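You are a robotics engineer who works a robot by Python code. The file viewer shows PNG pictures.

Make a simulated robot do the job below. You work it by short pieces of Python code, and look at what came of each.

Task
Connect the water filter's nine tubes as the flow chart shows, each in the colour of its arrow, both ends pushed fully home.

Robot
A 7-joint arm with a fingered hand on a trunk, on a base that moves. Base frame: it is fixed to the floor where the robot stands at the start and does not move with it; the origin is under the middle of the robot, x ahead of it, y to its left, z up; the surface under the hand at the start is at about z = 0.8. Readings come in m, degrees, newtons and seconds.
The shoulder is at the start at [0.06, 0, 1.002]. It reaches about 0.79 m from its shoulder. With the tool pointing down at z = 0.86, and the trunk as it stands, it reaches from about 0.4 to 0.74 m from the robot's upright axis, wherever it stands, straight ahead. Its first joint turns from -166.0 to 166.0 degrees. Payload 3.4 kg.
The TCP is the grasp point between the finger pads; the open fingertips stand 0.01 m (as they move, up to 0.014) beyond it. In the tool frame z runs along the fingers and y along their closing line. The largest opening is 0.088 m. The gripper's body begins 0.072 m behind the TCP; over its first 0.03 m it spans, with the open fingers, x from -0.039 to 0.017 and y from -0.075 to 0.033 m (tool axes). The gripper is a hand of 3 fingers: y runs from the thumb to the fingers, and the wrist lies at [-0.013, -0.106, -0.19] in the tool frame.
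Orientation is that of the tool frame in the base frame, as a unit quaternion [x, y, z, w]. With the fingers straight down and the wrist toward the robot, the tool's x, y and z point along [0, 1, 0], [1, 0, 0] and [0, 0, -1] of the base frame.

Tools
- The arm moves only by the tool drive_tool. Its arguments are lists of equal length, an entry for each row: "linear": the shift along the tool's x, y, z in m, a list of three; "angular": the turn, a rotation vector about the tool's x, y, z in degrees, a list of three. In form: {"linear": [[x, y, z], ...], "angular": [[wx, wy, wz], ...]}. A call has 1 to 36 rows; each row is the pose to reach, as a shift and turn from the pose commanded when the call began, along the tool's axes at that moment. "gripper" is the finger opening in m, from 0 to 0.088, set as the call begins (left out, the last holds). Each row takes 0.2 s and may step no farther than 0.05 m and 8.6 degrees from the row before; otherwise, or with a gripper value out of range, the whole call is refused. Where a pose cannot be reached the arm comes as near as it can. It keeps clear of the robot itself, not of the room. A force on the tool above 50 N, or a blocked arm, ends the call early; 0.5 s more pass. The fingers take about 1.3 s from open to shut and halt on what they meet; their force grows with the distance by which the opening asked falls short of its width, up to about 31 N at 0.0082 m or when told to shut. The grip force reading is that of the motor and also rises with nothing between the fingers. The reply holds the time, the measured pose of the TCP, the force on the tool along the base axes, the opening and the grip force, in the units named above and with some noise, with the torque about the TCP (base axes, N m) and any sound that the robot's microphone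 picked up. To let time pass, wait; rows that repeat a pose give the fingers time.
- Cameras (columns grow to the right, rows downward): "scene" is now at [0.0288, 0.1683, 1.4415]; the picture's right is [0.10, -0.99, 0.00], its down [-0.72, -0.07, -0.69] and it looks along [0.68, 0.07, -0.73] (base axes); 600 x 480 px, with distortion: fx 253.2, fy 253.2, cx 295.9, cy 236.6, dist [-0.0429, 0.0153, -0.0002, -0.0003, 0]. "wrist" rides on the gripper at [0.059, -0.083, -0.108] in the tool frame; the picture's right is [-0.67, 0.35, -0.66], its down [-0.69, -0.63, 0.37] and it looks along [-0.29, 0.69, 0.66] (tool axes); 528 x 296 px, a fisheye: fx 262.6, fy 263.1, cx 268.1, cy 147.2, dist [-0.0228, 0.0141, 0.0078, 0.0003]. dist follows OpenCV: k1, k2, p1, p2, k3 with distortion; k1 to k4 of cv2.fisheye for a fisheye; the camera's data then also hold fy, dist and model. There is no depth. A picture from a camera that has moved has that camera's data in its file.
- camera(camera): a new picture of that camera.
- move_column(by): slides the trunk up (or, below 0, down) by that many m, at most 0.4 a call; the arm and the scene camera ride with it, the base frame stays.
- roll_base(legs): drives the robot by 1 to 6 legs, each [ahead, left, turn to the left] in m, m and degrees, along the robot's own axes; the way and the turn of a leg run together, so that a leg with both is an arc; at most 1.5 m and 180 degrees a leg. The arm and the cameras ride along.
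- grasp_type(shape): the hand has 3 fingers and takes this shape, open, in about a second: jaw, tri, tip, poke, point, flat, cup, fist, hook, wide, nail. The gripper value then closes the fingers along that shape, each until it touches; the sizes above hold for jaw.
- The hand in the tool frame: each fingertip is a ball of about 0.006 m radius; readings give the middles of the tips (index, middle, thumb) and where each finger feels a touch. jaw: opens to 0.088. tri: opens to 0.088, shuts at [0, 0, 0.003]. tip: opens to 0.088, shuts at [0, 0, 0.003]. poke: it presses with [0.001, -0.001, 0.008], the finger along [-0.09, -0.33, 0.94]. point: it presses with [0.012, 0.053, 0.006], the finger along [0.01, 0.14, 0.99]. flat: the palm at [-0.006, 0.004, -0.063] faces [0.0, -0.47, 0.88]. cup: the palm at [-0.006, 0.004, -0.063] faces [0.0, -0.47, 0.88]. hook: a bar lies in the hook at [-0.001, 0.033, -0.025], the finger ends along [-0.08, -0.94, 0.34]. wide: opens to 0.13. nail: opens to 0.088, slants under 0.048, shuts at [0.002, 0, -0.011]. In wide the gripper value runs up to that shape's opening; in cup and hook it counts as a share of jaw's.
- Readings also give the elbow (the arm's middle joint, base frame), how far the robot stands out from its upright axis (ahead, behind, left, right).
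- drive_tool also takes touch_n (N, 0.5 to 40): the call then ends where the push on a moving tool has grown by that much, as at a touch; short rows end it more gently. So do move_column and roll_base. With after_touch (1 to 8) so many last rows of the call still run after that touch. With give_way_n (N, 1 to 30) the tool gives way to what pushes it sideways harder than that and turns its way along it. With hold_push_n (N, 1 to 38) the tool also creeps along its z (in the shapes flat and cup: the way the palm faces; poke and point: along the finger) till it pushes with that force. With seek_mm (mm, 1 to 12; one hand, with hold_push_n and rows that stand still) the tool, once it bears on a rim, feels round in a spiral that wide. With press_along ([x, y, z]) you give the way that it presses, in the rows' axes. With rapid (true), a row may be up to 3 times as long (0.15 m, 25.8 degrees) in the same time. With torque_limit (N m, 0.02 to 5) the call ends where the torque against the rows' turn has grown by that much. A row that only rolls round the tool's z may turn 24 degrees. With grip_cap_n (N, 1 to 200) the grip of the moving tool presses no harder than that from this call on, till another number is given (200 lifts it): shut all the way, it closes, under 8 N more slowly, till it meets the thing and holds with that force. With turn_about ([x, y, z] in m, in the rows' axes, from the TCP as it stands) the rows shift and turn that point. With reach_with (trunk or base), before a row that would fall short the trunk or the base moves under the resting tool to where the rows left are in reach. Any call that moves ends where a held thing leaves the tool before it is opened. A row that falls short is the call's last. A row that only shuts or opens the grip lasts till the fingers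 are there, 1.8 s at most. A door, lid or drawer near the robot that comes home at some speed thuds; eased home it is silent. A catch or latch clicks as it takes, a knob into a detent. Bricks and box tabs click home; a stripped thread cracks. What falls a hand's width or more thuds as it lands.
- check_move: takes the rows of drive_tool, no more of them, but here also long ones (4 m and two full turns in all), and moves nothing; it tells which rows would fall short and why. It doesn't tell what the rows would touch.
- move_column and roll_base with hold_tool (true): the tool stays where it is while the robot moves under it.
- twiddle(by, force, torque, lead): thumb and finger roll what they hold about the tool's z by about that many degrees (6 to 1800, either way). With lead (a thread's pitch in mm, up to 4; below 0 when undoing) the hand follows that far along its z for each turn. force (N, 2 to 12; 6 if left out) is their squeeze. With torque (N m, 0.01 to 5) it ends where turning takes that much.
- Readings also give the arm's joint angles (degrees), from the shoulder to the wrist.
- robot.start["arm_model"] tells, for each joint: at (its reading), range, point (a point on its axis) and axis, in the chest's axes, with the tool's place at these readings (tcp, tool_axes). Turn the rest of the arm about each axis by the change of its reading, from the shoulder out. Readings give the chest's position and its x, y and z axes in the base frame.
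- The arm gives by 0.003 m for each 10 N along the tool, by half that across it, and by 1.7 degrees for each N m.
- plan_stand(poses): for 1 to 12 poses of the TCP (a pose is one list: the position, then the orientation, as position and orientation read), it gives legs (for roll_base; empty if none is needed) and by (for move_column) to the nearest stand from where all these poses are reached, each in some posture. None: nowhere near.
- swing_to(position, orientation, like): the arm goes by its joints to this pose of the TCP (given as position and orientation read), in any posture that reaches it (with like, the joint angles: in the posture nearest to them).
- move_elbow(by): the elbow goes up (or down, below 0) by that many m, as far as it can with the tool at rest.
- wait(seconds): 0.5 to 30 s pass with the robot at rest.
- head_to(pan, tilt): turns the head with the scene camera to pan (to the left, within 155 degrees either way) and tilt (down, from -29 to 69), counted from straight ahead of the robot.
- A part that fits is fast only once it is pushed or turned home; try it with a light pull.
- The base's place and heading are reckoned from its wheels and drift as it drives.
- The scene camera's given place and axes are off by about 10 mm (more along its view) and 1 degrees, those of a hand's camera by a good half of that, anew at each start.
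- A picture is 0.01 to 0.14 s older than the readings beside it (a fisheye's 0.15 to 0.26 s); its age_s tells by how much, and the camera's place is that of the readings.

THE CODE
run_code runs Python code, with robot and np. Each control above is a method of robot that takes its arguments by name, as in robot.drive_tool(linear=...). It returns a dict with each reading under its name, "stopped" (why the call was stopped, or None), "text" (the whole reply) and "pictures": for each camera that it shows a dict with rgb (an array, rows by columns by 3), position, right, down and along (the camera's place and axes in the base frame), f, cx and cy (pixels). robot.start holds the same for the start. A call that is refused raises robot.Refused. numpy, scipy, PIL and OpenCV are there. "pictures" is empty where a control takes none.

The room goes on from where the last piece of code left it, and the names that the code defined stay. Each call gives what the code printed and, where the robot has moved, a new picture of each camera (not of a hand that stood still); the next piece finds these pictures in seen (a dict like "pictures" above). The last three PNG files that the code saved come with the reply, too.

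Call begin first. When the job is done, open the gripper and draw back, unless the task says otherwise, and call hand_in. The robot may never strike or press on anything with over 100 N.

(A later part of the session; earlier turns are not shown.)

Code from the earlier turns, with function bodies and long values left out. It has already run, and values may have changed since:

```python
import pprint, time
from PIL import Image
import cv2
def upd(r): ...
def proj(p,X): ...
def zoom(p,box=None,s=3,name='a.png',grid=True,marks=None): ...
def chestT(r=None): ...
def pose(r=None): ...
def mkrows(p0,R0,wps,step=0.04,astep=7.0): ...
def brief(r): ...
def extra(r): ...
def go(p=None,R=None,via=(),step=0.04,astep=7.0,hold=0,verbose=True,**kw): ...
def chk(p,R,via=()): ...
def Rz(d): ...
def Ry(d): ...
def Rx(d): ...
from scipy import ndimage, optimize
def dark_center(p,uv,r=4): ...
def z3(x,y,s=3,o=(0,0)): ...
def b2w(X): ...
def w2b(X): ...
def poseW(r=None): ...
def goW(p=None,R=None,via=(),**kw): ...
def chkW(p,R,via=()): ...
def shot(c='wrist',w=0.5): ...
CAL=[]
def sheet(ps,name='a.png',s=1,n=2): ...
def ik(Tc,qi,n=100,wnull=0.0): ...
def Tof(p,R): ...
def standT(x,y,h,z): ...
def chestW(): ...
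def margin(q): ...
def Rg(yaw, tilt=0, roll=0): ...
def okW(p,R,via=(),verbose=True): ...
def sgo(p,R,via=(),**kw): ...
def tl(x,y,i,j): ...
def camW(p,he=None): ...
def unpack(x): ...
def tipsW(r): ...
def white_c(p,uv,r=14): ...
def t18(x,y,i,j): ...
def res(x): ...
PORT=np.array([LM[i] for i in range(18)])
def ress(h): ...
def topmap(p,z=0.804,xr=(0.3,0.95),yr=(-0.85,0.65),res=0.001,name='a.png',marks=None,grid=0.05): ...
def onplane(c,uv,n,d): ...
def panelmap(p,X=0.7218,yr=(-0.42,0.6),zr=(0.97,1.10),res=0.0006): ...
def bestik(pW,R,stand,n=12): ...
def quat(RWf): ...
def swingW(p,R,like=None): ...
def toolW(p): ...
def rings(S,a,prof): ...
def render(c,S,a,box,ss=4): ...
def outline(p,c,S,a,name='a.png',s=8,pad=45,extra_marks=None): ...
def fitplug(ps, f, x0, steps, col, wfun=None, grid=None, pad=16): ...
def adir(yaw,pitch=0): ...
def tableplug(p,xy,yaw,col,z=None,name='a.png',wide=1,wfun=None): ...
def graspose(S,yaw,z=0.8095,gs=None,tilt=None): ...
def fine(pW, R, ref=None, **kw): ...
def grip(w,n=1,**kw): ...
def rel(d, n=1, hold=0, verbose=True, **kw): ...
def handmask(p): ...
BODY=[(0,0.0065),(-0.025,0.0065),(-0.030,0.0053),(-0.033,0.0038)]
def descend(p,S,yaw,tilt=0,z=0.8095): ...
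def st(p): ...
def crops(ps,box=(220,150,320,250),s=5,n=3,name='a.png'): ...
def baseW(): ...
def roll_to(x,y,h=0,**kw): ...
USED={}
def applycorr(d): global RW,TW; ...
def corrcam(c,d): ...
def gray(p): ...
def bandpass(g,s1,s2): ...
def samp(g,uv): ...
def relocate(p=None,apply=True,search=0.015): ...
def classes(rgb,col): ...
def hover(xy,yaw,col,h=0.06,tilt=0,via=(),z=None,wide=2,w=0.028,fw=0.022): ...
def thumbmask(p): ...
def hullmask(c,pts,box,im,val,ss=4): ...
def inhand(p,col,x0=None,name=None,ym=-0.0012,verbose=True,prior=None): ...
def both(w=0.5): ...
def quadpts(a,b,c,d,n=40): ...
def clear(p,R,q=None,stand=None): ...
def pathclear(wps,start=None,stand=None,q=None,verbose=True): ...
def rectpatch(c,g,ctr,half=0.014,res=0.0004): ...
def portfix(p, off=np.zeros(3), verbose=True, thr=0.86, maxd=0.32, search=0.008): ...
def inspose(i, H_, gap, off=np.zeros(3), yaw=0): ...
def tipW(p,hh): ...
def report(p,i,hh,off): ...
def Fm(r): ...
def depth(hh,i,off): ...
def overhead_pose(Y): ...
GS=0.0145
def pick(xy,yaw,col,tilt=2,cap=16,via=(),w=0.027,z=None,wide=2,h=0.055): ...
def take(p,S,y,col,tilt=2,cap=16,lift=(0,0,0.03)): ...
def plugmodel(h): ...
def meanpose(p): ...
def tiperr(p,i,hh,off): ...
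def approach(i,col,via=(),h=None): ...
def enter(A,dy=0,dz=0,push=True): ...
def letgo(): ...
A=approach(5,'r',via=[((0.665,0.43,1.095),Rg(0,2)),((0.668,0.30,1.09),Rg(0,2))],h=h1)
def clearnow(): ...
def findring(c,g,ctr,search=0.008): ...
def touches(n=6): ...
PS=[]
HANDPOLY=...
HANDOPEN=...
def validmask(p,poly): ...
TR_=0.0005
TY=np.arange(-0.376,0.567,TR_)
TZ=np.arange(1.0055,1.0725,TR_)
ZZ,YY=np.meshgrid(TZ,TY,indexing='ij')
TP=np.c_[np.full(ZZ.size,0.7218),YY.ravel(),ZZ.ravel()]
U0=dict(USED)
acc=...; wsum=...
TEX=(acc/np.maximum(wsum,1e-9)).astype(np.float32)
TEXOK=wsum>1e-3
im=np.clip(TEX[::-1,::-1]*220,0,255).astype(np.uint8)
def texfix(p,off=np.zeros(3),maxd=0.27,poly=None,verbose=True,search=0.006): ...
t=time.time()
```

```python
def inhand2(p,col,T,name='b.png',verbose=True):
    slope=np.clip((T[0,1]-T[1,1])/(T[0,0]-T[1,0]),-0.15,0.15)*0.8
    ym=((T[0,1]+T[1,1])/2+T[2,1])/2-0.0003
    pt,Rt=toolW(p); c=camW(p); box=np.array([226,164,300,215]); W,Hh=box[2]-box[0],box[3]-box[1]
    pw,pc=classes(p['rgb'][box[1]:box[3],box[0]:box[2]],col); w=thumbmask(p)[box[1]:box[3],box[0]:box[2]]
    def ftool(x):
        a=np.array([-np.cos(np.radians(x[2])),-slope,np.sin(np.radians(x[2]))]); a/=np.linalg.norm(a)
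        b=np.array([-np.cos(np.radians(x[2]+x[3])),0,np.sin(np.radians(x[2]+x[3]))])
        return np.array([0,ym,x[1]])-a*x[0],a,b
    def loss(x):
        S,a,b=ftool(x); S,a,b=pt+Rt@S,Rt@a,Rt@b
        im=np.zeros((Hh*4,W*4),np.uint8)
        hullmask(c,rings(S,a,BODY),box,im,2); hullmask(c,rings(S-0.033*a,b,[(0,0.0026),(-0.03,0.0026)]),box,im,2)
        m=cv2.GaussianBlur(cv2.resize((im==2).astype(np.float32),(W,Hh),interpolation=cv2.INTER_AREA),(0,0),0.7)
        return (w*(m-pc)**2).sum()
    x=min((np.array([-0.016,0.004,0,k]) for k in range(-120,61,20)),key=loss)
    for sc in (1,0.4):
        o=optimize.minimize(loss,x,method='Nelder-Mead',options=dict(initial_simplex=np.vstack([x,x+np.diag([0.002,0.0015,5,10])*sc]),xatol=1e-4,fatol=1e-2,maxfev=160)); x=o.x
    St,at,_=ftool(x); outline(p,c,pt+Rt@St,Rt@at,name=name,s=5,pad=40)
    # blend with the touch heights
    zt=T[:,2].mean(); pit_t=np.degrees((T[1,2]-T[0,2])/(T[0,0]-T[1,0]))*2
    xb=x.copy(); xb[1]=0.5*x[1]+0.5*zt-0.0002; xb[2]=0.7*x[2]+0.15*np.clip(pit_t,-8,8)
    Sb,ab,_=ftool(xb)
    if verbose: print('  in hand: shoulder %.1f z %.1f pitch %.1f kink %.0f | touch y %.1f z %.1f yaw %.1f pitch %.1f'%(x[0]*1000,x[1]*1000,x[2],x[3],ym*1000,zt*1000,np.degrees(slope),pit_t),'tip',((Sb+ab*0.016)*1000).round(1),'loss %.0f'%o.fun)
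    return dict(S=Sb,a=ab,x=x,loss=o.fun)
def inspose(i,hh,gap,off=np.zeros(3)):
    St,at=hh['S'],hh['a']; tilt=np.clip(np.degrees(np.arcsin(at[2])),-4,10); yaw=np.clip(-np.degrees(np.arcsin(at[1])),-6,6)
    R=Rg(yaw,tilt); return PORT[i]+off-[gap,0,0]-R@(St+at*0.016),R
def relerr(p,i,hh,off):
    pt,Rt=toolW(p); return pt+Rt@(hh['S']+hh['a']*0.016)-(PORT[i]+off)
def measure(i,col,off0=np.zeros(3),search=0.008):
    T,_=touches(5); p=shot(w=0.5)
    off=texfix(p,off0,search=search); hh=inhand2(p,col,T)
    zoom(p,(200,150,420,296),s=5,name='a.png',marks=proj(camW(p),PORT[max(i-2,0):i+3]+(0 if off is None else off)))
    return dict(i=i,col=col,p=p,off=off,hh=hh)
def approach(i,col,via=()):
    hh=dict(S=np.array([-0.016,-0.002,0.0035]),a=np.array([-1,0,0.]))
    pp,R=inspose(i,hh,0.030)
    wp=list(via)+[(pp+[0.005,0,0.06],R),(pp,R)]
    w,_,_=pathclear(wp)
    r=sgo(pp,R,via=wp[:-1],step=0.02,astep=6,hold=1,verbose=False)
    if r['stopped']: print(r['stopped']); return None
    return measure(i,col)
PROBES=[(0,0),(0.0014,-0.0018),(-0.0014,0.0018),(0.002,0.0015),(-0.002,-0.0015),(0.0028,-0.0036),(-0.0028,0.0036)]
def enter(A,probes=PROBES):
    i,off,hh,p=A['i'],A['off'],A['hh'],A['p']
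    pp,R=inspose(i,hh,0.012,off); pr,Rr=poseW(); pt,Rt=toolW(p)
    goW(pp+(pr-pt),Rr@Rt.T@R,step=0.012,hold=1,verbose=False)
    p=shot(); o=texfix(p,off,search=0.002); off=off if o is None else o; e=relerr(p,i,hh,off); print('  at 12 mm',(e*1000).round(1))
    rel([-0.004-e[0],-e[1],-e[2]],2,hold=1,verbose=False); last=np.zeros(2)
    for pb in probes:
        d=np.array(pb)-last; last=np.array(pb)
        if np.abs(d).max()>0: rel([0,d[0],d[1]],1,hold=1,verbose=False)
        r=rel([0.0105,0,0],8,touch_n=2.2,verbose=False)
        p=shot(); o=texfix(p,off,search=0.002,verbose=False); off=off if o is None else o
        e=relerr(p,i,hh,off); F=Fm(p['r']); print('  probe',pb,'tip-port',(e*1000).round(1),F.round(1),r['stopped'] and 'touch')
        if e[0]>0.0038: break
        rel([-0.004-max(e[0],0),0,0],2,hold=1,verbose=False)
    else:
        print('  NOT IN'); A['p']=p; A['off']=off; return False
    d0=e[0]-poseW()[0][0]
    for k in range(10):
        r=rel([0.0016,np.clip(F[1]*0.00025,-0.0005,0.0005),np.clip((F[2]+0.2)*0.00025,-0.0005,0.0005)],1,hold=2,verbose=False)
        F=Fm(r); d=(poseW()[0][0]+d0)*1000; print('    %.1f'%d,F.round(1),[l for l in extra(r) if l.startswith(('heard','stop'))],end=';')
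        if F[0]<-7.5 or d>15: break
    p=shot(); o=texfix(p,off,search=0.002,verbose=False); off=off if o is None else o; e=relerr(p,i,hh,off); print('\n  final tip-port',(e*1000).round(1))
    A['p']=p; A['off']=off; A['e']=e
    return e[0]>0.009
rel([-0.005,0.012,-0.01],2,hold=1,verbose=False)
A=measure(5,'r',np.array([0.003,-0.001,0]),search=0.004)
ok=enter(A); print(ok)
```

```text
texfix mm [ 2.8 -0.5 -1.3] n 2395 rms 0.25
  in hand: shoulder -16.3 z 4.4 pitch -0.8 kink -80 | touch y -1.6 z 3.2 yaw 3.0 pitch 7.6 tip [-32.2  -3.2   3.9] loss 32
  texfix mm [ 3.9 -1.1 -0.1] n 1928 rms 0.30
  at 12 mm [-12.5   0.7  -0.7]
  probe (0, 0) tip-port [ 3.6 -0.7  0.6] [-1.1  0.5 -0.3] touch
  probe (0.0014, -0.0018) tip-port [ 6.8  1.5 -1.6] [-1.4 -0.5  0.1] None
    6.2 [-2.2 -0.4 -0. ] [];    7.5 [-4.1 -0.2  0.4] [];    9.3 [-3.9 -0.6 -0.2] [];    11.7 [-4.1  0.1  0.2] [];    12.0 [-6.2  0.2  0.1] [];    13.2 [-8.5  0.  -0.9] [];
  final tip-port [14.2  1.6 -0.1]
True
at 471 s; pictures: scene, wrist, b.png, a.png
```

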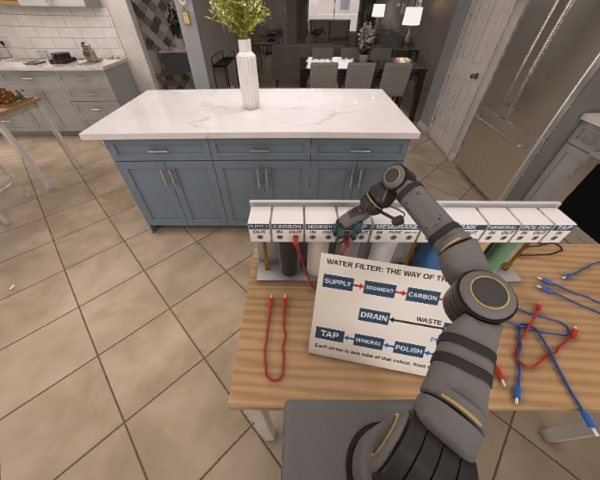

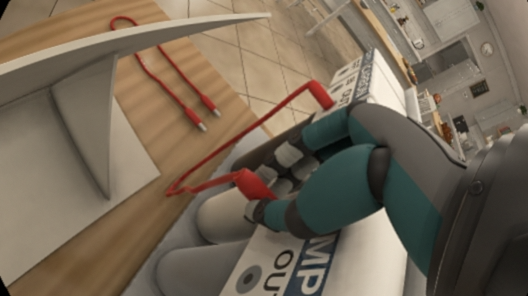

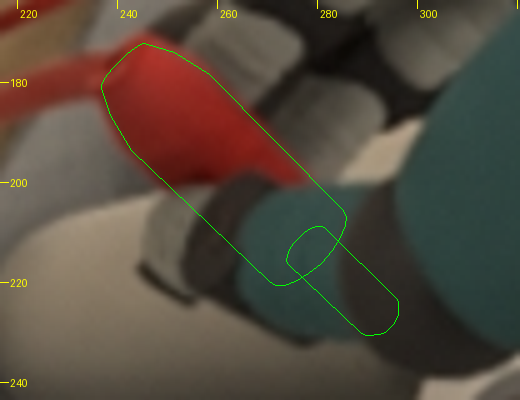

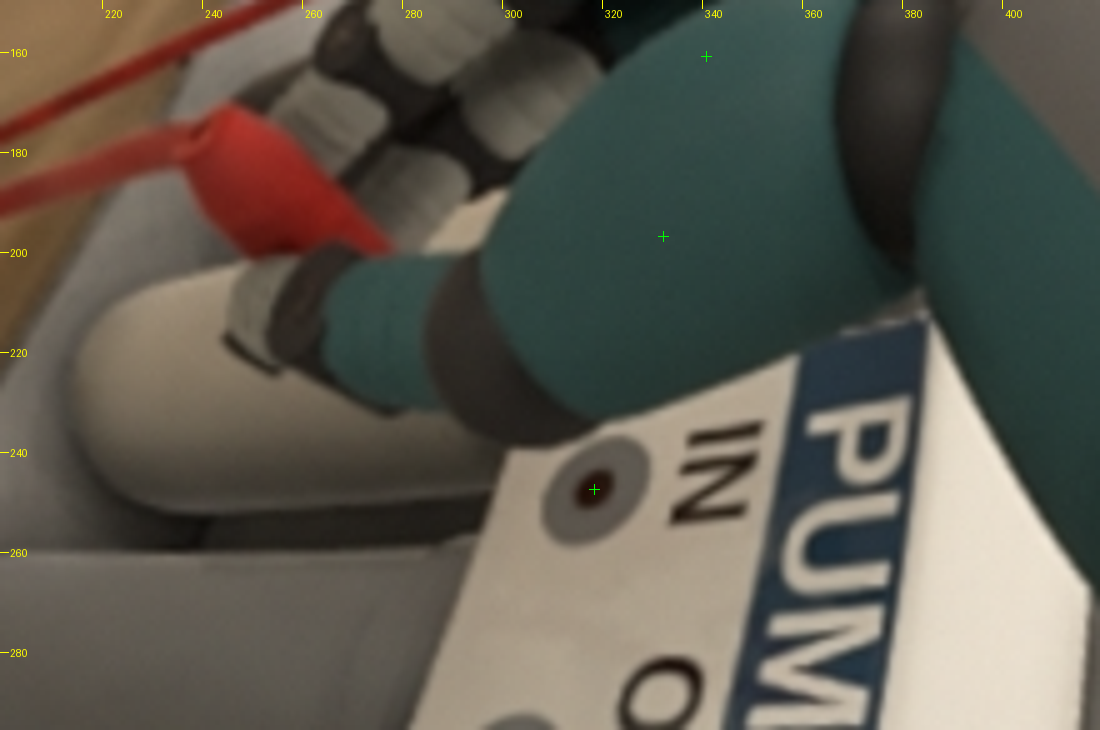

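```python
BIAS=np.array([0,0.0012,-0.0005])
PROBES=[tuple(np.array(b)+BIAS[1:]) for b in [(0,0),(0.0014,-0.0018),(-0.0014,0.0018),(0.002,0.0015),(-0.002,-0.0015),(0.0028,-0.0036),(-0.0028,0.0036)]]
SEAT={}
def seat(i,col,off,tilt=12,fmax=25):
    USED[i]=col
    R=Rg(0,tilt); tgt=PORT[i]+off+[-0.055,0,0.002]
    sgo(tgt+[0.005,0,0.075],R,verbose=False)
    upd(robot.grasp_type(shape='tip'))
    upd(robot.drive_tool(linear=[[0,0,0]]*2,angular=[[0,0,0]]*2,gripper=0.0,grip_cap_n=15))
    pathclear([(tgt,R),(tgt+[0.022,0,0],R)])
    sgo(tgt+[0,0,0.018],R,step=0.02,hold=1,verbose=False)
    p=shot(w=0.6); o=texfix(p,off,search=0.004); off=off if o is None else o
    tgt=PORT[i]+off+[-0.055,0,0.002]; e=tgt-toolW(p)[0]; print('  to axis',(e*1000).round(1))
    rel(e,4,hold=1,verbose=False,touch_n=4)
    ps=[shot()]
    r=rel([0.016,0,0],10,touch_n=3,verbose=False); x0=poseW()[0][0]; print('  contact at',(poseW()[0]-PORT[i]-off).round(4),r['stopped'] and 'touch'); snap=False
    for k in range(26):
        r=rel([0.0014 if k<8 else 0.001,0,0],1,hold=2,verbose=False); F=Fm(r)
        hd=[l for l in extra(r) if l.startswith(('heard','stop'))]; snap|=any('snap' in l for l in hd)
        print('%.1f:%.0f'%((poseW()[0][0]-x0)*1000,-F[0]),hd or '',end=' ')
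        if F[0]<-fmax or abs(F[2])>8 or abs(F[1])>8 or poseW()[0][0]-x0>0.022: break
    print('\n  F',F.round(1),'SNAP' if snap else 'no snap'); ps.append(shot())
    rel([-0.026,0,0],5,verbose=False); rel([0,0,0.022],2,hold=1,verbose=False); ps.append(shot())
    crops(ps,box=(220,170,330,280),s=4,name='c.png'); rel([0,0,0.055],2,verbose=False)
    SEAT[i]=snap; return snap
letgo()
seat(5,'r',A['off'])
```

```text
clear {'chart': (np.float64(0.031), 'finger', [0.67, 0.28, 1.03]), 'filter': (np.float64(0.015), 'tip', [0.69, 0.28, 1.03]), 'table': (np.float64(0.23), 'thumb', [0.67, 0.28, 1.03])} ik err 0.000 margin 40 [ 58.  76.  96.  84. -48.  71. -70.]
  texfix mm [ 3.6 -0.8 -1.1] n 1908 rms 0.29
  to axis [ -0.9   0.3 -18.8]
  contact at [-0.0508 -0.0018  0.0008] touch
0.6:3  0.2:6  0.6:8  2.2:9  2.6:12  2.3:15  2.8:18  4.6:19  5.2:22  5.4:22  5.5:22  8.2:16 ['heard: snap'] 8.6:19  8.0:21  8.2:23  9.4:25  
  F [-25.4  -3.4  -2.2] SNAP
at 516 s; pictures: scene, wrist, c.png
```

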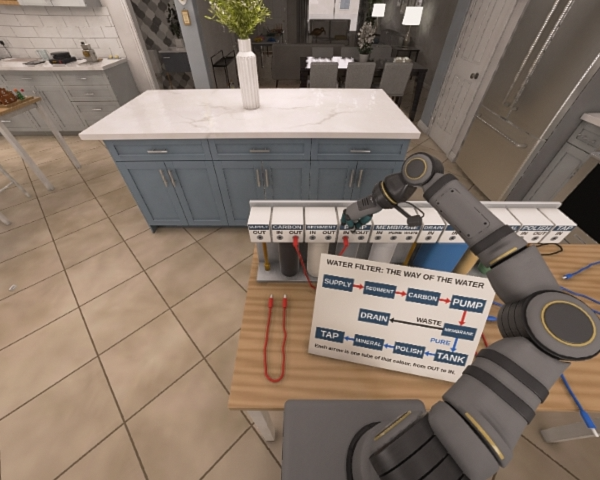

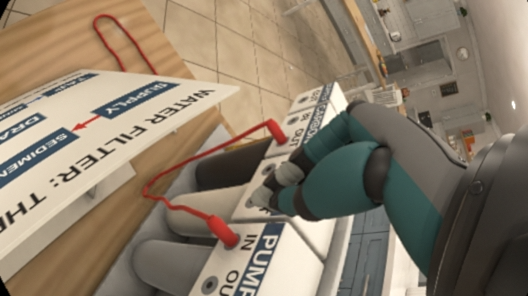

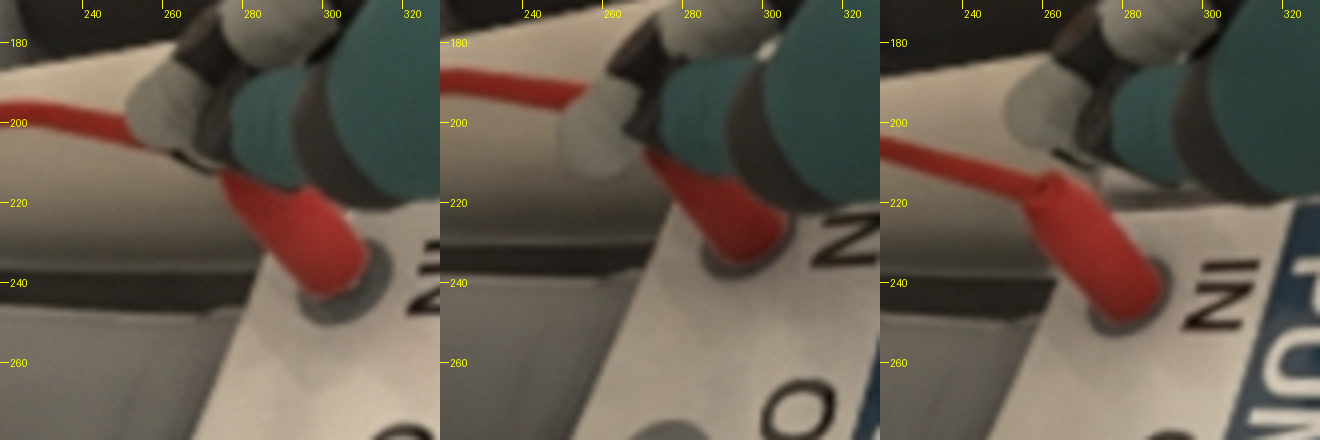

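```python
sgo((0.62,0.33,1.17),Rg(-50,10),verbose=False)
upd(robot.grasp_type(shape='tri')); grip(0.027,1,grip_cap_n=16)
def roll_path(pts,**kw):
    for x,y in pts: roll_to(x,y,0,**kw)
roll_path([(0.07,0.262),(0.07,0.52)])
upd(robot.head_to(pan=-30,tilt=42))
wp=[((0.56,0.56,1.12),Rg(-120,0)),((0.60,0.53,0.95),Rg(-180,0))]
pathclear(wp); r=sgo(*wp[-1],via=wp[:-1])
s=relocate(); clearnow()
```

```text
t=523.5 p=[0.4871 0.5066 1.1715] F=[-0.4, -0.4, 0.4] w=0.0270 ff=0.0 q=[82.1, 40.4, 114.3, 104.6, -42.5, 56.4, -6.0] stopped=None [[0.006, 0.0184, 0.0029], [-0.0066, 0.0191, 0.003], [0.0001, -0.019, 0.0026]] ['mean force: [0.03, 0.0, 0.3]', "joints allow a turn about the tool's z of: [160.0, -90.0]"]
base [0.0686 0.263  0.0554] stopped None [] w 0.0275
base [ 0.0741  0.5228 -0.4338] stopped None [] w 0.0275
clear {'chart': (np.float64(0.117), 'finger', [0.6, 0.53, 0.95]), 'filter': (np.float64(0.055), 'camera', [0.6, 0.53, 0.95]), 'table': (np.float64(0.155), 'thumb', [0.6, 0.53, 0.95])} ik err 0.000 margin 22 [129. -53. 125.  85.   4.  64.  96.]
t=533.0 p=[0.4031 0.694  0.9526] F=[-0.2, 0.2, 0.2] w=0.0275 ff=0.0 q=[128.7, -53.1, 125.2, 84.5, 4.8, 64.6, 95.8] stopped=None err mm [-0.5  3.1  2.6] deg 0.2 ["joints allow a turn about the tool's z of: [70.0, -70.0]"]
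relocate [-0.0036 -0.0027 -0.2588] scores [0.88 0.91 0.92 0.96 0.96 0.91 0.93 0.92 0.92 0.93 0.96 0.96]
base [ 0.0734  0.5201 -0.6925]
forearm axis to chart 0.285 elbow [0.3  0.67 1.25] {'chart': (0.115, 'finger'), 'filter': (0.053, 'camera'), 'table': (0.158, 'thumb')}
at 533 s; pictures: scene, wrist
```

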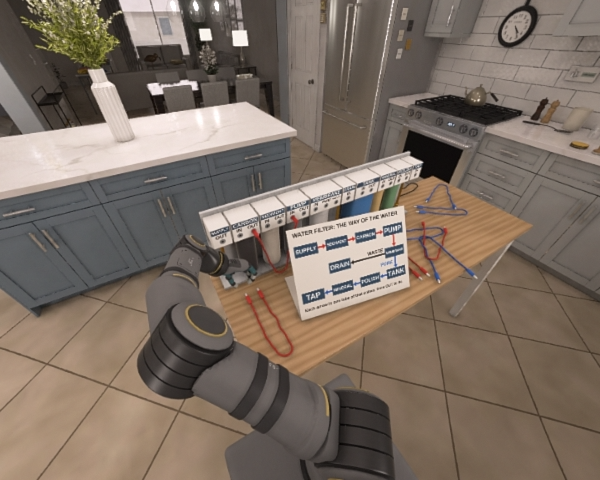

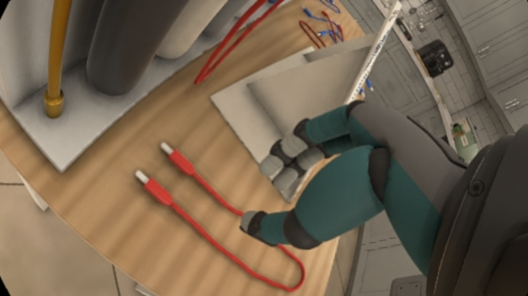

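```python
def graspose(S,yaw,z=0.8095,gs=None,tilt=0,mirror=False):
    gs=GS if gs is None else gs
    p=np.array(S,float)-adir(yaw)*gs; p[2]=z
    return p,Rg(yaw-180*mirror,tilt)
def descend(p,S,yaw,tilt=0,z=0.8095,mirror=False):
    gp,gR=graspose(S,yaw,tilt=tilt,z=z,mirror=mirror)
    fine(gp+[0,0,0.013],gR,p,step=0.015,hold=1,verbose=False)
    p2=shot(); e=gp-(toolW(p2)[0]*0.6+poseW(p2['r'])[0]*0.4); print('  lateral err',(e[:2]*1000).round(1),'h %.4f'%-e[2])
    r=rel([e[0]*0.6,e[1]*0.6,e[2]-0.006],6,touch_n=2.0)
    return r
wp=[((0.61,0.511,0.86),Rg(-180,0))]
pathclear(wp+[((0.64,0.511,0.822),Rg(-180,0)),((0.64,0.511,0.81),Rg(-180,0))]); sgo(*wp[0],hold=1)
p=shot(); S,yaw=tableplug(p,(0.654,0.511),0,'r',wide=2,wfun=handmask)
gp,gR=graspose(S,yaw,mirror=True); print(clear(gp,gR))
descend(p,S,yaw,mirror=True)
grip(0.0,3,grip_cap_n=20,hold_push_n=3)
rel([-0.02,0,0.03],3); p=shot(); crops([p],n=1,name='b.png')
```

```text
clear {'chart': (np.float64(0.105), 'finger', [0.61, 0.52, 0.88]), 'filter': (np.float64(0.027), 'camera', [0.64, 0.51, 0.81]), 'table': (np.float64(0.016), 'thumb', [0.64, 0.51, 0.81])} ik err 0.000 margin 9 [142. -75. 134.  67.  11.  57. 101.]
t=534.8 p=[0.4164 0.6822 0.8569] F=[0.3, -0.1, -0.6] w=0.0275 ff=0.0 q=[133.8, -65.5, 129.5, 82.6, 11.0, 54.6, 97.1] stopped=None err mm [-2.2  0.6 -3.1] deg 0.3 ["joints allow a turn about the tool's z of: [60.0, -60.0]"]
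plug [0.6486 0.511  0.8063] yaw -0.7 loss 758.8
{'chart': (np.float64(0.1278980747009788), 'palm'), 'filter': (np.float64(0.02930008381383933), 'camera'), 'table': (np.float64(0.015000000000000022), 'thumb')}
  lateral err [-1.5  0.4] h 0.0138
t=538.7 W=[0.634  0.5101 0.8102] F=[ 0.4  0.4 -0.4] w=0.0282 ff=0.1 ["stopped in row 6: the force on the tool changed by as much as was asked; the commanded pose now lies on the row's line, as far along as the tool got"]
t=540.9 p=[0.4415 0.689  0.8097] F=[-1.4, 1.9, 3.7] w=0.0094 ff=19.9 q=[139.9, -76.0, 131.5, 69.7, 14.2, 56.5, 99.2] stopped=None [[0.007, 0.0094, 0.0027], [-0.0078, 0.0076, 0.0028], [0.0011, -0.0118, 0.0016]] ['mean force: [-0.35, 1.04, 3.12]', 'touch: [[0.0074, 0.0064, 0.0032], [-0.0076, 0.0044, 0.0029], [0.0007, -0.0088, 0.0031]]', "joints allow a turn about the tool's z of: [30.0, -60.0]"]
t=542.1 W=[0.613  0.5095 0.8362] F=[-0.5 -0.3  0.5] w=0.0094 ff=19.8 ['touch: [[0.0072, 0.0055, 0.0028], [-0.0081, 0.0053, 0.0032], [-0.0001, -0.0079, 0.0017]]']
at 543 s; pictures: scene, wrist, a.png, b.png
```

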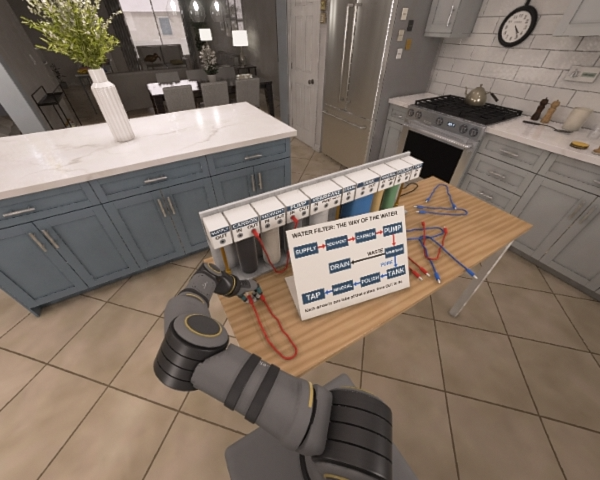

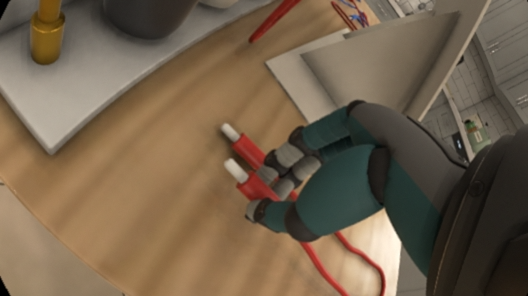

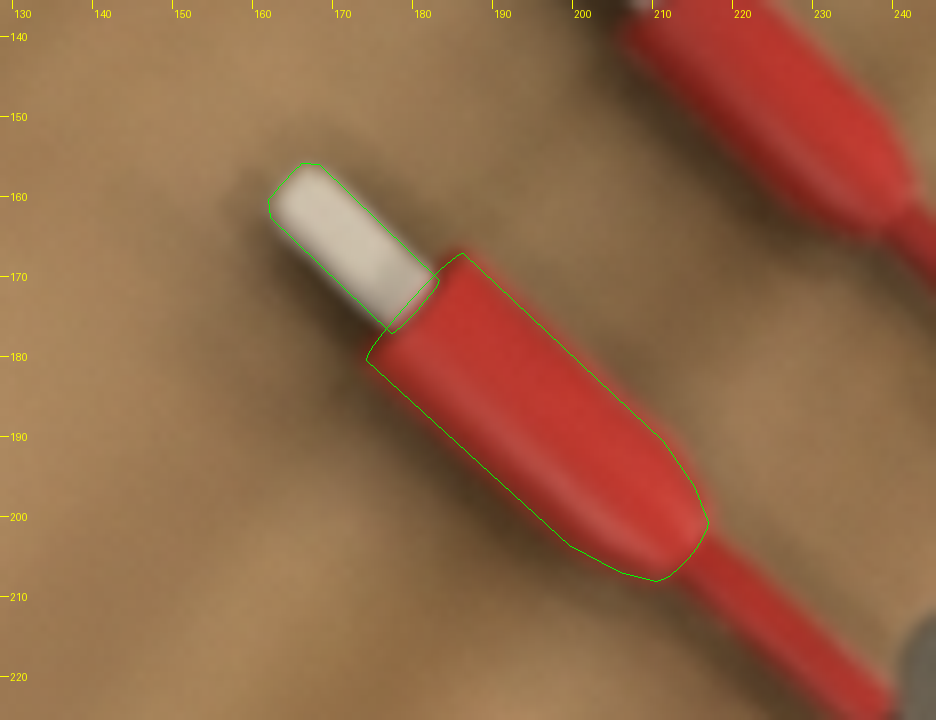

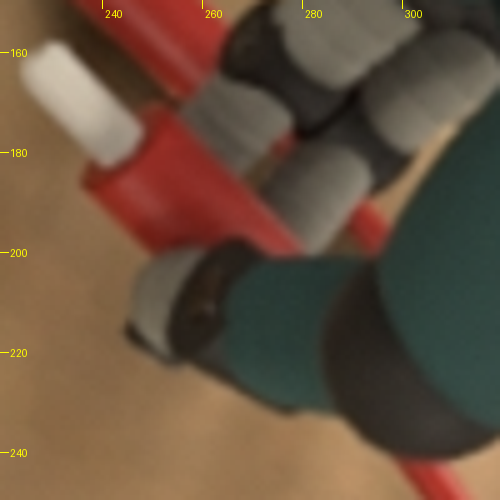

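```python
wp=[((0.56,0.51,0.95),Rg(-170,-8)),((0.52,0.50,1.10),Rg(-135,-28)),((0.50,0.49,1.20),Rg(-105,-42))]
pathclear(wp); 
r=sgo(*wp[-1],via=wp[:-1],step=0.025,astep=6)
upd(robot.head_to(pan=-20,tilt=45))
s,p=both(); print(st(p)); zoom(s,(150,120,400,400),s=4,name='a.png'); crops([p],n=1,name='b.png')
```

```text
clear {'chart': (np.float64(0.09), 'finger', [0.58, 0.51, 0.91]), 'filter': (np.float64(0.051), 'camera', [0.6, 0.51, 0.86]), 'table': (np.float64(0.061), 'thumb', [0.6, 0.51, 0.86])} ik err 0.000 margin 12 [ -6. -21. -29. 120.  41.  49. -14.]
t=547.7 p=[0.3224 0.6254 1.2018] F=[0.6, 0.1, 0.3] w=0.0068 ff=19.6 q=[0.2, -19.1, -23.6, 118.8, 43.7, 50.1, -16.0] stopped=None err mm [ 1.3 -0.9  1.8] deg 0.3 ['touch: [[0.0067, 0.007, 0.0038], [-0.0098, 0.0048, 0.0033], [0.0025, -0.0068, 0.0021]]', "joints allow a turn about the tool's z of: [120.0, -150.0]"]
t=549.7 w=0.0068 ff=19.9 tips=[[0.0068, 0.0103, 0.0025], [-0.0092, 0.008, 0.0035], [0.0022, -0.0119, 0.0018]] ['mean force: [0.42, -0.12, -0.36]', 'touch: [[0.0066, 0.0071, 0.003], [-0.0087, 0.0054, 0.0024], [0.0013, -0.0065, 0.0021]]']
at 550 s; pictures: scene, wrist, a.png, b.png
```

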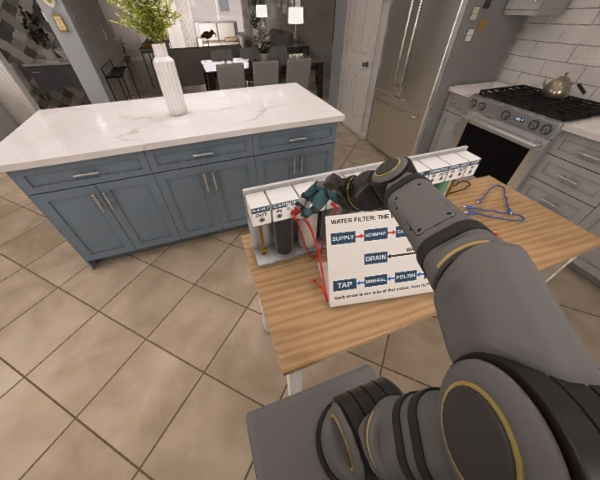

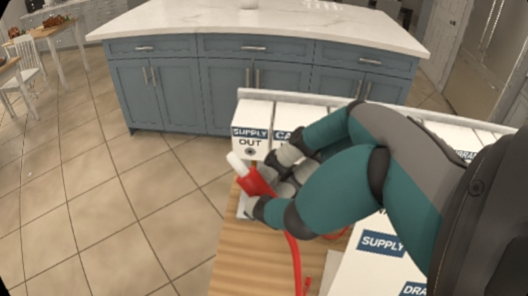

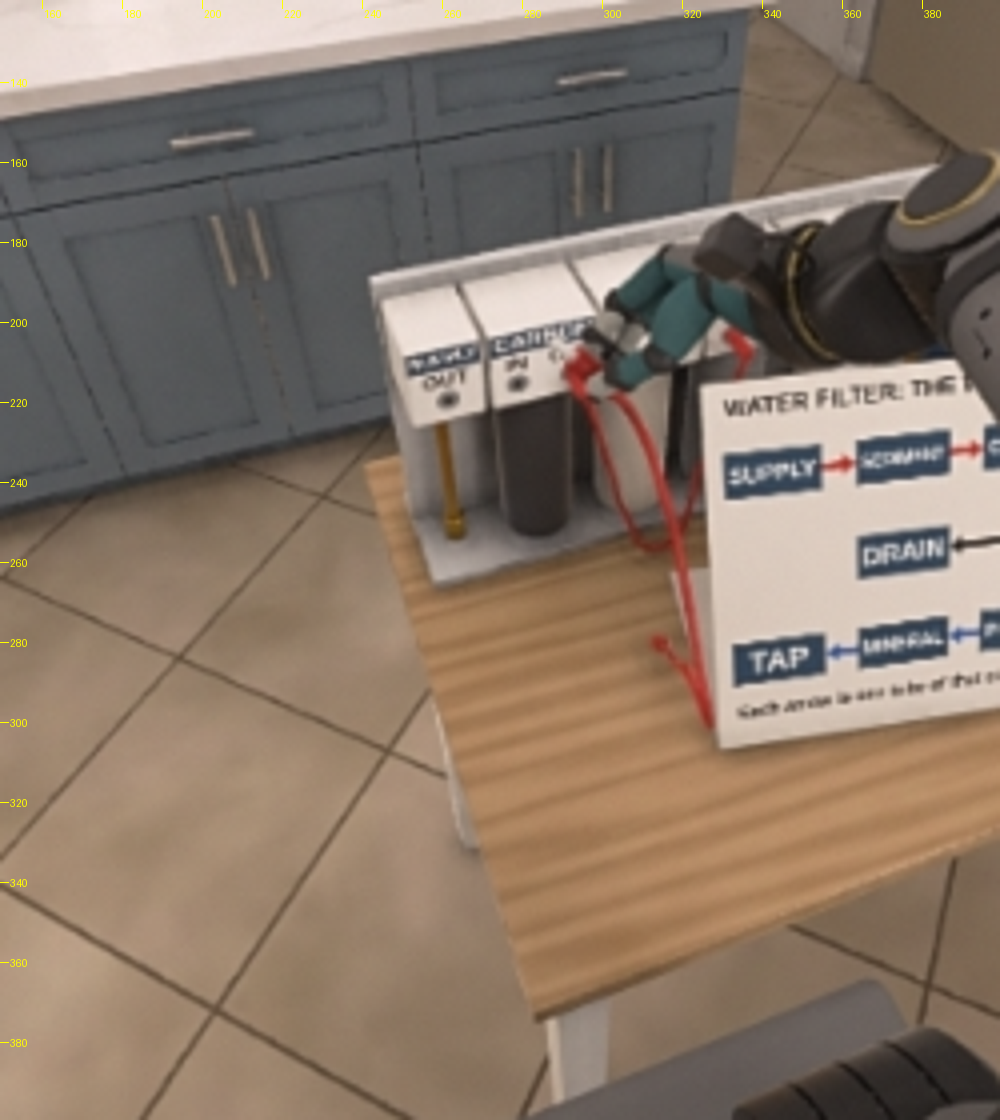

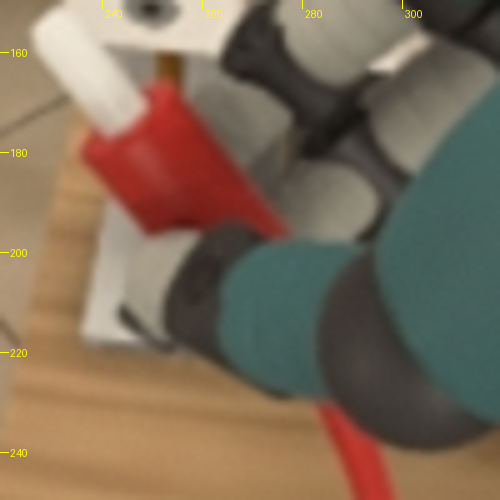

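```python
wp=[((0.49,0.49,1.31),Rg(-115,-50)),((0.45,0.45,1.32),Rg(-160,-50)),((0.43,0.42,1.32),Rg(-195,-50))]
pathclear(wp); ok=okW(*wp[-1],via=wp[:-1])
if ok:
    r=goW(*wp[-1],via=wp[:-1],step=0.02,astep=5)
    s,p=both(1.0); print(st(p)); zoom(s,(150,120,400,400),s=4,name='a.png'); crops([p],n=1,name='b.png')
```

```text
clear {'chart': (np.float64(0.212), 'finger', [0.5, 0.49, 1.22]), 'filter': (np.float64(0.245), 'tip', [0.5, 0.49, 1.22]), 'table': (np.float64(0.425), 'thumb', [0.5, 0.49, 1.22])} ik err 0.000 margin 29 [ 68. -55.  33. 113.   6.  60.  88.]
t=555.7 p=[0.2773 0.5387 1.3199] F=[0.5, -0.1, -0.1] w=0.0068 ff=20.3 q=[27.1, -38.5, 21.3, 112.9, -33.6, 66.7, 119.6] stopped=None err mm [-0.1  1.2 -0.1] deg 0.3 ['touch: [[0.007, 0.007, 0.0031], [-0.0091, 0.0048, 0.0036], [0.0022, -0.0064, 0.002]]', "joints allow a turn about the tool's z of: [90.0, -20.0]"]
t=557.1 w=0.0068 ff=20.5 tips=[[0.0068, 0.0103, 0.0025], [-0.0092, 0.008, 0.0035], [0.0022, -0.0119, 0.0018]] ['mean force: [0.25, 0.16, -0.23]', 'touch: [[0.0065, 0.007, 0.0023], [-0.0095, 0.0047, 0.0031], [0.0016, -0.008, 0.002]]']
at 558 s; pictures: scene, wrist, a.png, b.png
```

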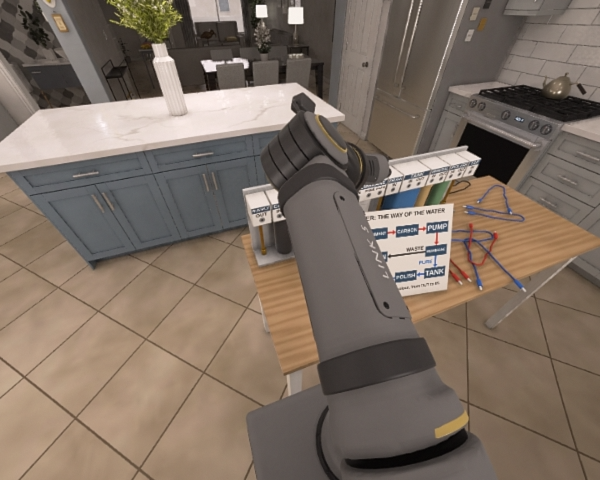

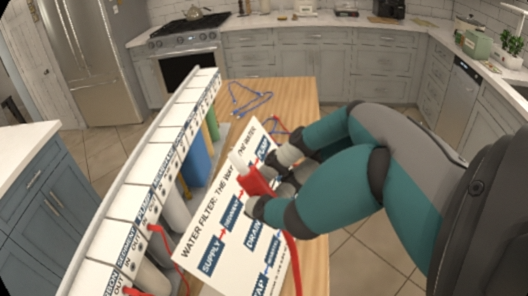

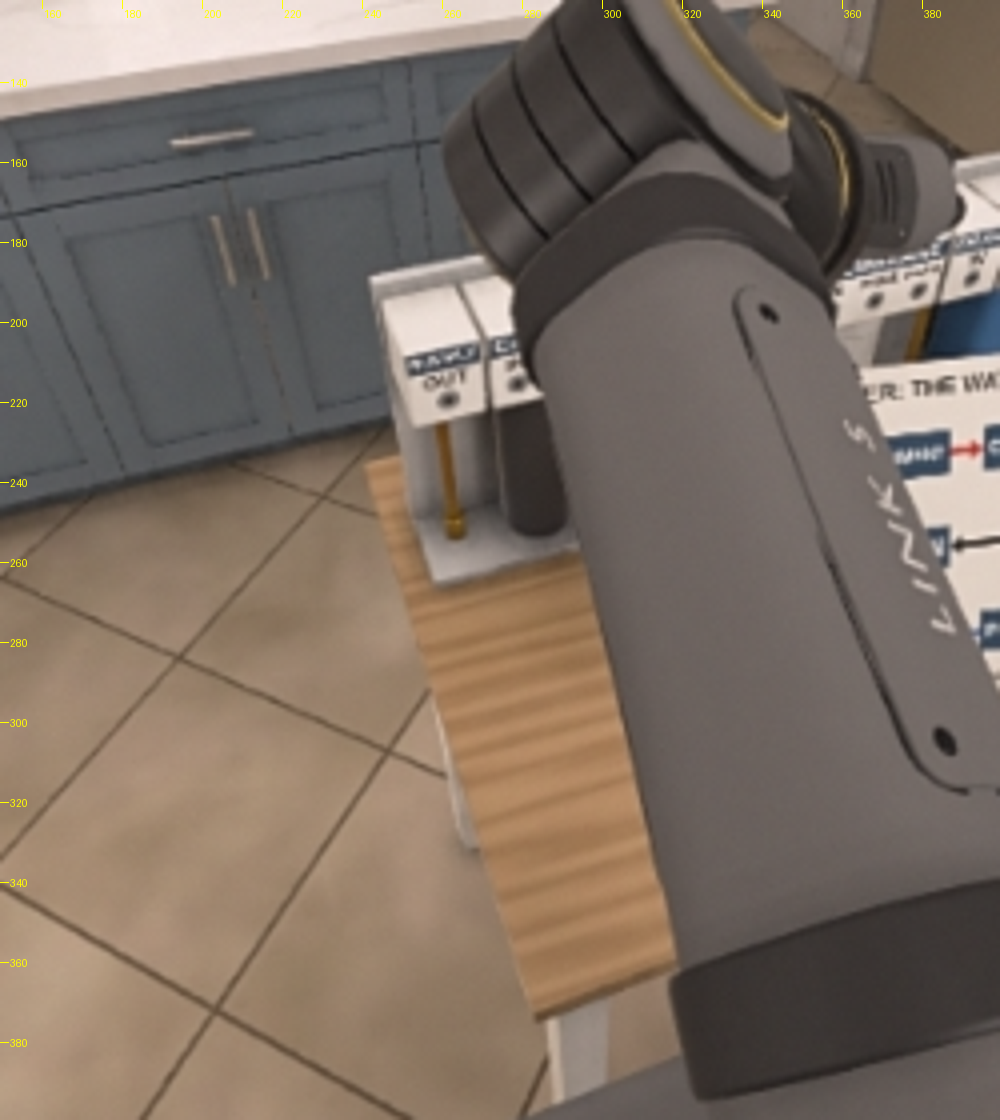

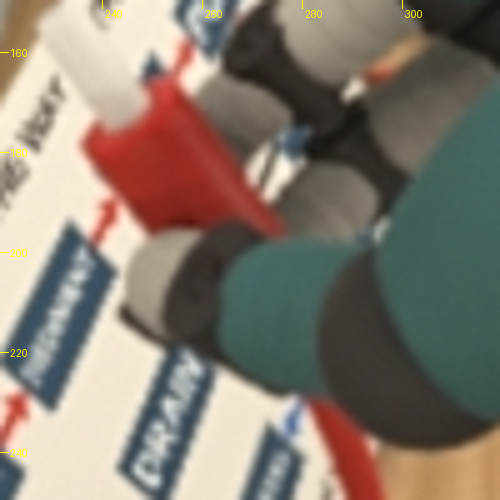

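```python
wp=[((0.445,0.42,1.30),Rg(-212,-50)),((0.455,0.42,1.23),Rg(-215,-48)),((0.48,0.44,1.13),Rg(-215,-40)),((0.46,0.45,1.00),Rg(-220,-25))]
pathclear(wp); ok=okW(*wp[-1],via=wp[:-1])
if ok:
    r=goW(*wp[-1],via=wp[:-1],step=0.018,astep=5)
    s,p=both(0.6); print(st(p)); zoom(s,(150,120,400,400),s=4,name='a.png'); crops([p],n=1,name='b.png')
```

```text
clear {'chart': (np.float64(0.118), 'tip', [0.46, 0.45, 1.0]), 'filter': (np.float64(0.18), 'camera', [0.46, 0.45, 1.0]), 'table': (np.float64(0.204), 'thumb', [0.46, 0.45, 1.0])} ik err 0.029 margin 0 [ 18.  13.  33. 122. -47.  77. 172.]
t=563.5 p=[0.2984 0.5759 1.003 ] F=[-0.6, -0.6, 0.0] w=0.0067 ff=19.8 q=[-12.4, 10.7, 0.5, 121.8, -41.6, 73.2, 172.5] stopped=None err mm [2.3 0.3 3. ] deg 0.2 ['touch: [[0.0067, 0.0076, 0.0027], [-0.0085, 0.0047, 0.0034], [0.0027, -0.0072, 0.0019]]', "joints allow a turn about the tool's z of: [0.0, -60.0]"]
t=564.5 w=0.0067 ff=19.9 tips=[[0.007, 0.0095, 0.0039], [-0.01, 0.0059, 0.0028], [0.0028, -0.0103, 0.0019]] ['mean force: [0.23, -0.49, 0.29]', 'touch: [[0.0074, 0.0078, 0.0027], [-0.0096, 0.004, 0.0035], [0.0021, -0.0063, 0.0018]]']
at 565 s; pictures: scene, wrist, a.png, b.png
```

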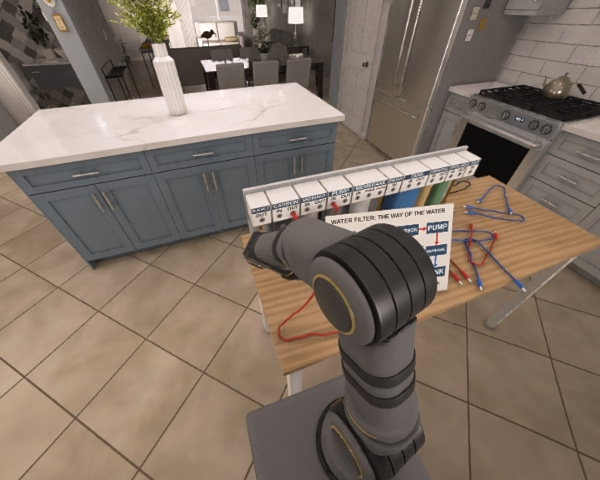

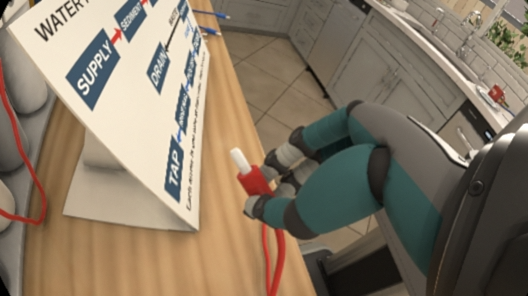

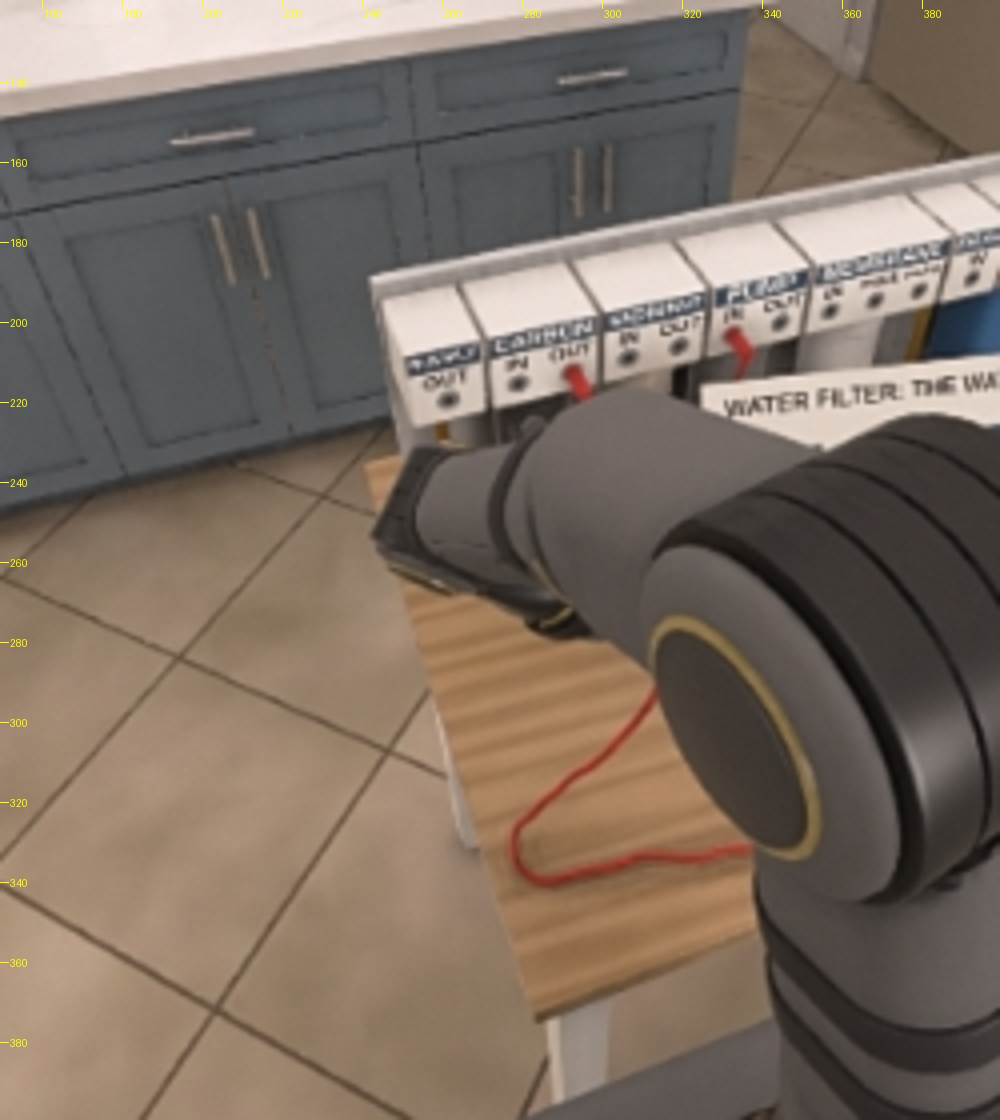

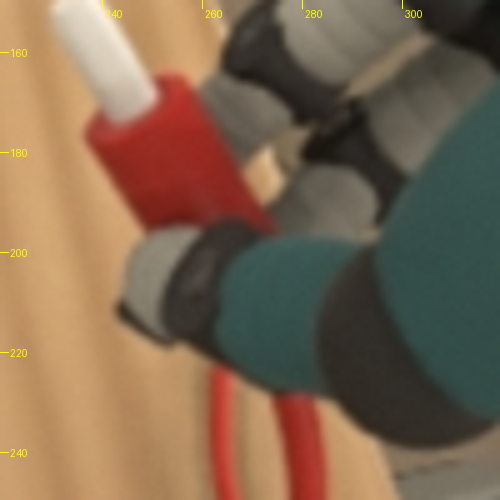

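```python
wp=[((0.44,0.40,0.92),Rg(-215,-25)),((0.425,0.365,0.85),Rg(-212,-25)),((0.425,0.36,0.828),Rg(-212,-22))]
w,e,q=pathclear(wp); ok=okW(*wp[-1],via=wp[:-1])
if ok and w['chart'][0]>0.015:
    r=goW(*wp[-1],via=wp[:-1],step=0.015,astep=5,touch_n=6); clearnow()
    grip(0.03,2); rel([-0.01,0.01,0.08],4)
    sgo((0.41,0.38,0.95),Rg(-120,0),via=[((0.41,0.40,0.97),Rg(-170,-5))])
    s,p=both(0.6); topmap(p,yr=(0.22,0.65),xr=(0.3,0.72),res=0.0005,name='a.png')
```

```text
clear {'chart': (np.float64(0.035), 'tip', [0.42, 0.36, 0.83]), 'filter': (np.float64(0.181), 'camera', [0.46, 0.44, 0.98]), 'table': (np.float64(0.032), 'thumb', [0.42, 0.36, 0.83])} ik err 0.020 margin 0 [-39.  47. -42. 132. -36.  21. 169.]
t=573.6 p=[0.2909 0.48   0.8277] F=[0.5, -0.6, 0.2] w=0.0065 ff=20.7 q=[-41.1, 49.0, -43.5, 132.3, -30.3, 20.0, 165.0] stopped=None err mm [-1.   0.9 -0.3] deg 0.1 ['touch: [[0.0073, 0.0063, 0.003], [-0.0082, 0.0046, 0.0043], [0.0027, -0.0062, 0.0027]]', "joints allow a turn about the tool's z of: [230.0, -50.0]"]
forearm axis to chart 0.190 elbow [0.31 0.64 1.26] {'chart': (0.036, 'tip'), 'filter': (0.216, 'camera'), 'table': (0.032, 'thumb')}
t=575.2 p=[0.2909 0.48   0.8279] F=[-0.2, -0.2, 0.0] w=0.0295 ff=0.0 q=[-41.1, 49.0, -43.6, 132.4, -30.4, 19.9, 165.0] stopped=None [[0.0074, 0.0211, 0.0036], [-0.0069, 0.0213, 0.0039], [-0.0003, -0.0222, 0.0022]] ['mean force: [-0.02, 0.12, 0.32]', "joints allow a turn about the tool's z of: [230.0, -50.0]"]
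t=576.6 W=[0.4178 0.3703 0.9095] F=[-0.8 -0.1  0.2] w=0.0288 ff=0.1 []
NOT OK (0.41, 0.38, 0.95) would fall short: row 4, 5, 6 (row 4: joint 4 at its end (1 is at the shoulder); short by 0.01 m and 16.0 degrees; the last pose is in reach with the trunk moved by -0.1 m; with reach_with the robot looks for a place from which the rows are in reach)
fingertips at the last pose, as now bent (base frame): [[0.29, 0.495, 0.946], [0.288, 0.481, 0.946], [0.247, 0.496, 0.946]]
Traceback (most recent call last):
  File "code81", line 7, in <module>
    sgo((0.41,0.38,0.95),Rg(-120,0),via=[((0.41,0.40,0.97),Rg(-170,-5))])
    ~~~^^^^^^^^^^^^^^^^^^^^^^^^^^^^^^^^^^^^^^^^^^^^^^^^^^^^^^^^^^^^^^^^^^
  File "code11", line 13, in sgo
    if not okW(p,R,via): raise RuntimeError('unreachable')
                         ^^^^^^^^^^^^^^^^^^^^^^^^^^^^^^^^^
RuntimeError: unreachable
at 577 s; pictures: scene, wrist
```

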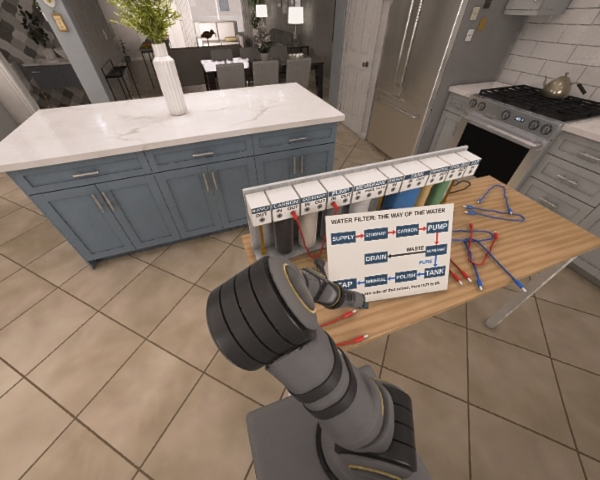

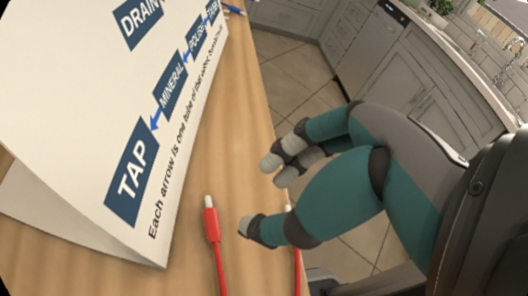

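```python
sgo((0.48,0.48,1.16),Rg(-130,0),via=[((0.45,0.45,1.02),Rg(-190,-10))])
roll_path([(-0.04,0.52),(-0.04,0.262)])
sgo((0.40,0.10,1.10),Rg(-90,0),verbose=False)
upd(robot.head_to(pan=5,tilt=45)); s=relocate()
sgo((0.38,0.31,0.95),Rg(-95,0)); p=shot()
a,_=topmap(p,yr=(0.22,0.62),xr=(0.28,0.6),res=0.0005,name=None); b,_=topmap(s,yr=(0.22,0.62),xr=(0.28,0.6),res=0.0005,name=None); sheet([np.array(a),np.array(b)])
```

```text
t=579.8 p=[0.304  0.6064 1.1592] F=[-0.1, 0.2, 0.5] w=0.0288 ff=0.0 q=[-80.2, -40.7, -50.3, 118.2, -66.4, 82.6, 78.8] stopped=None err mm [-1.4 -4.  -0.8] deg 0.3 ["joints allow a turn about the tool's z of: [110.0, -170.0]"]
base [-0.0457  0.5183  0.0068] stopped None [] w 0.0288
base [-0.0367  0.2603  0.324 ] stopped None [] w 0.0288
relocate [-0.0019  0.0001 -0.1417] scores [0.69 0.98 0.97 0.98 0.98 0.97 0.96 0.96 0.92 0.95 0.95 0.97]
base [-0.0375  0.2604  0.1749]
t=588.9 p=[0.2659 0.4211 0.9522] F=[0.5, 0.9, -0.7] w=0.0288 ff=0.0 q=[-105.0, -47.7, -86.6, 141.6, -103.2, 51.4, 90.4] stopped=None err mm [-0.2  2.6  2.2] deg 0.7 ["joints allow a turn about the tool's z of: [120.0, -230.0]"]
at 589 s; pictures: scene, wrist, a.png
```

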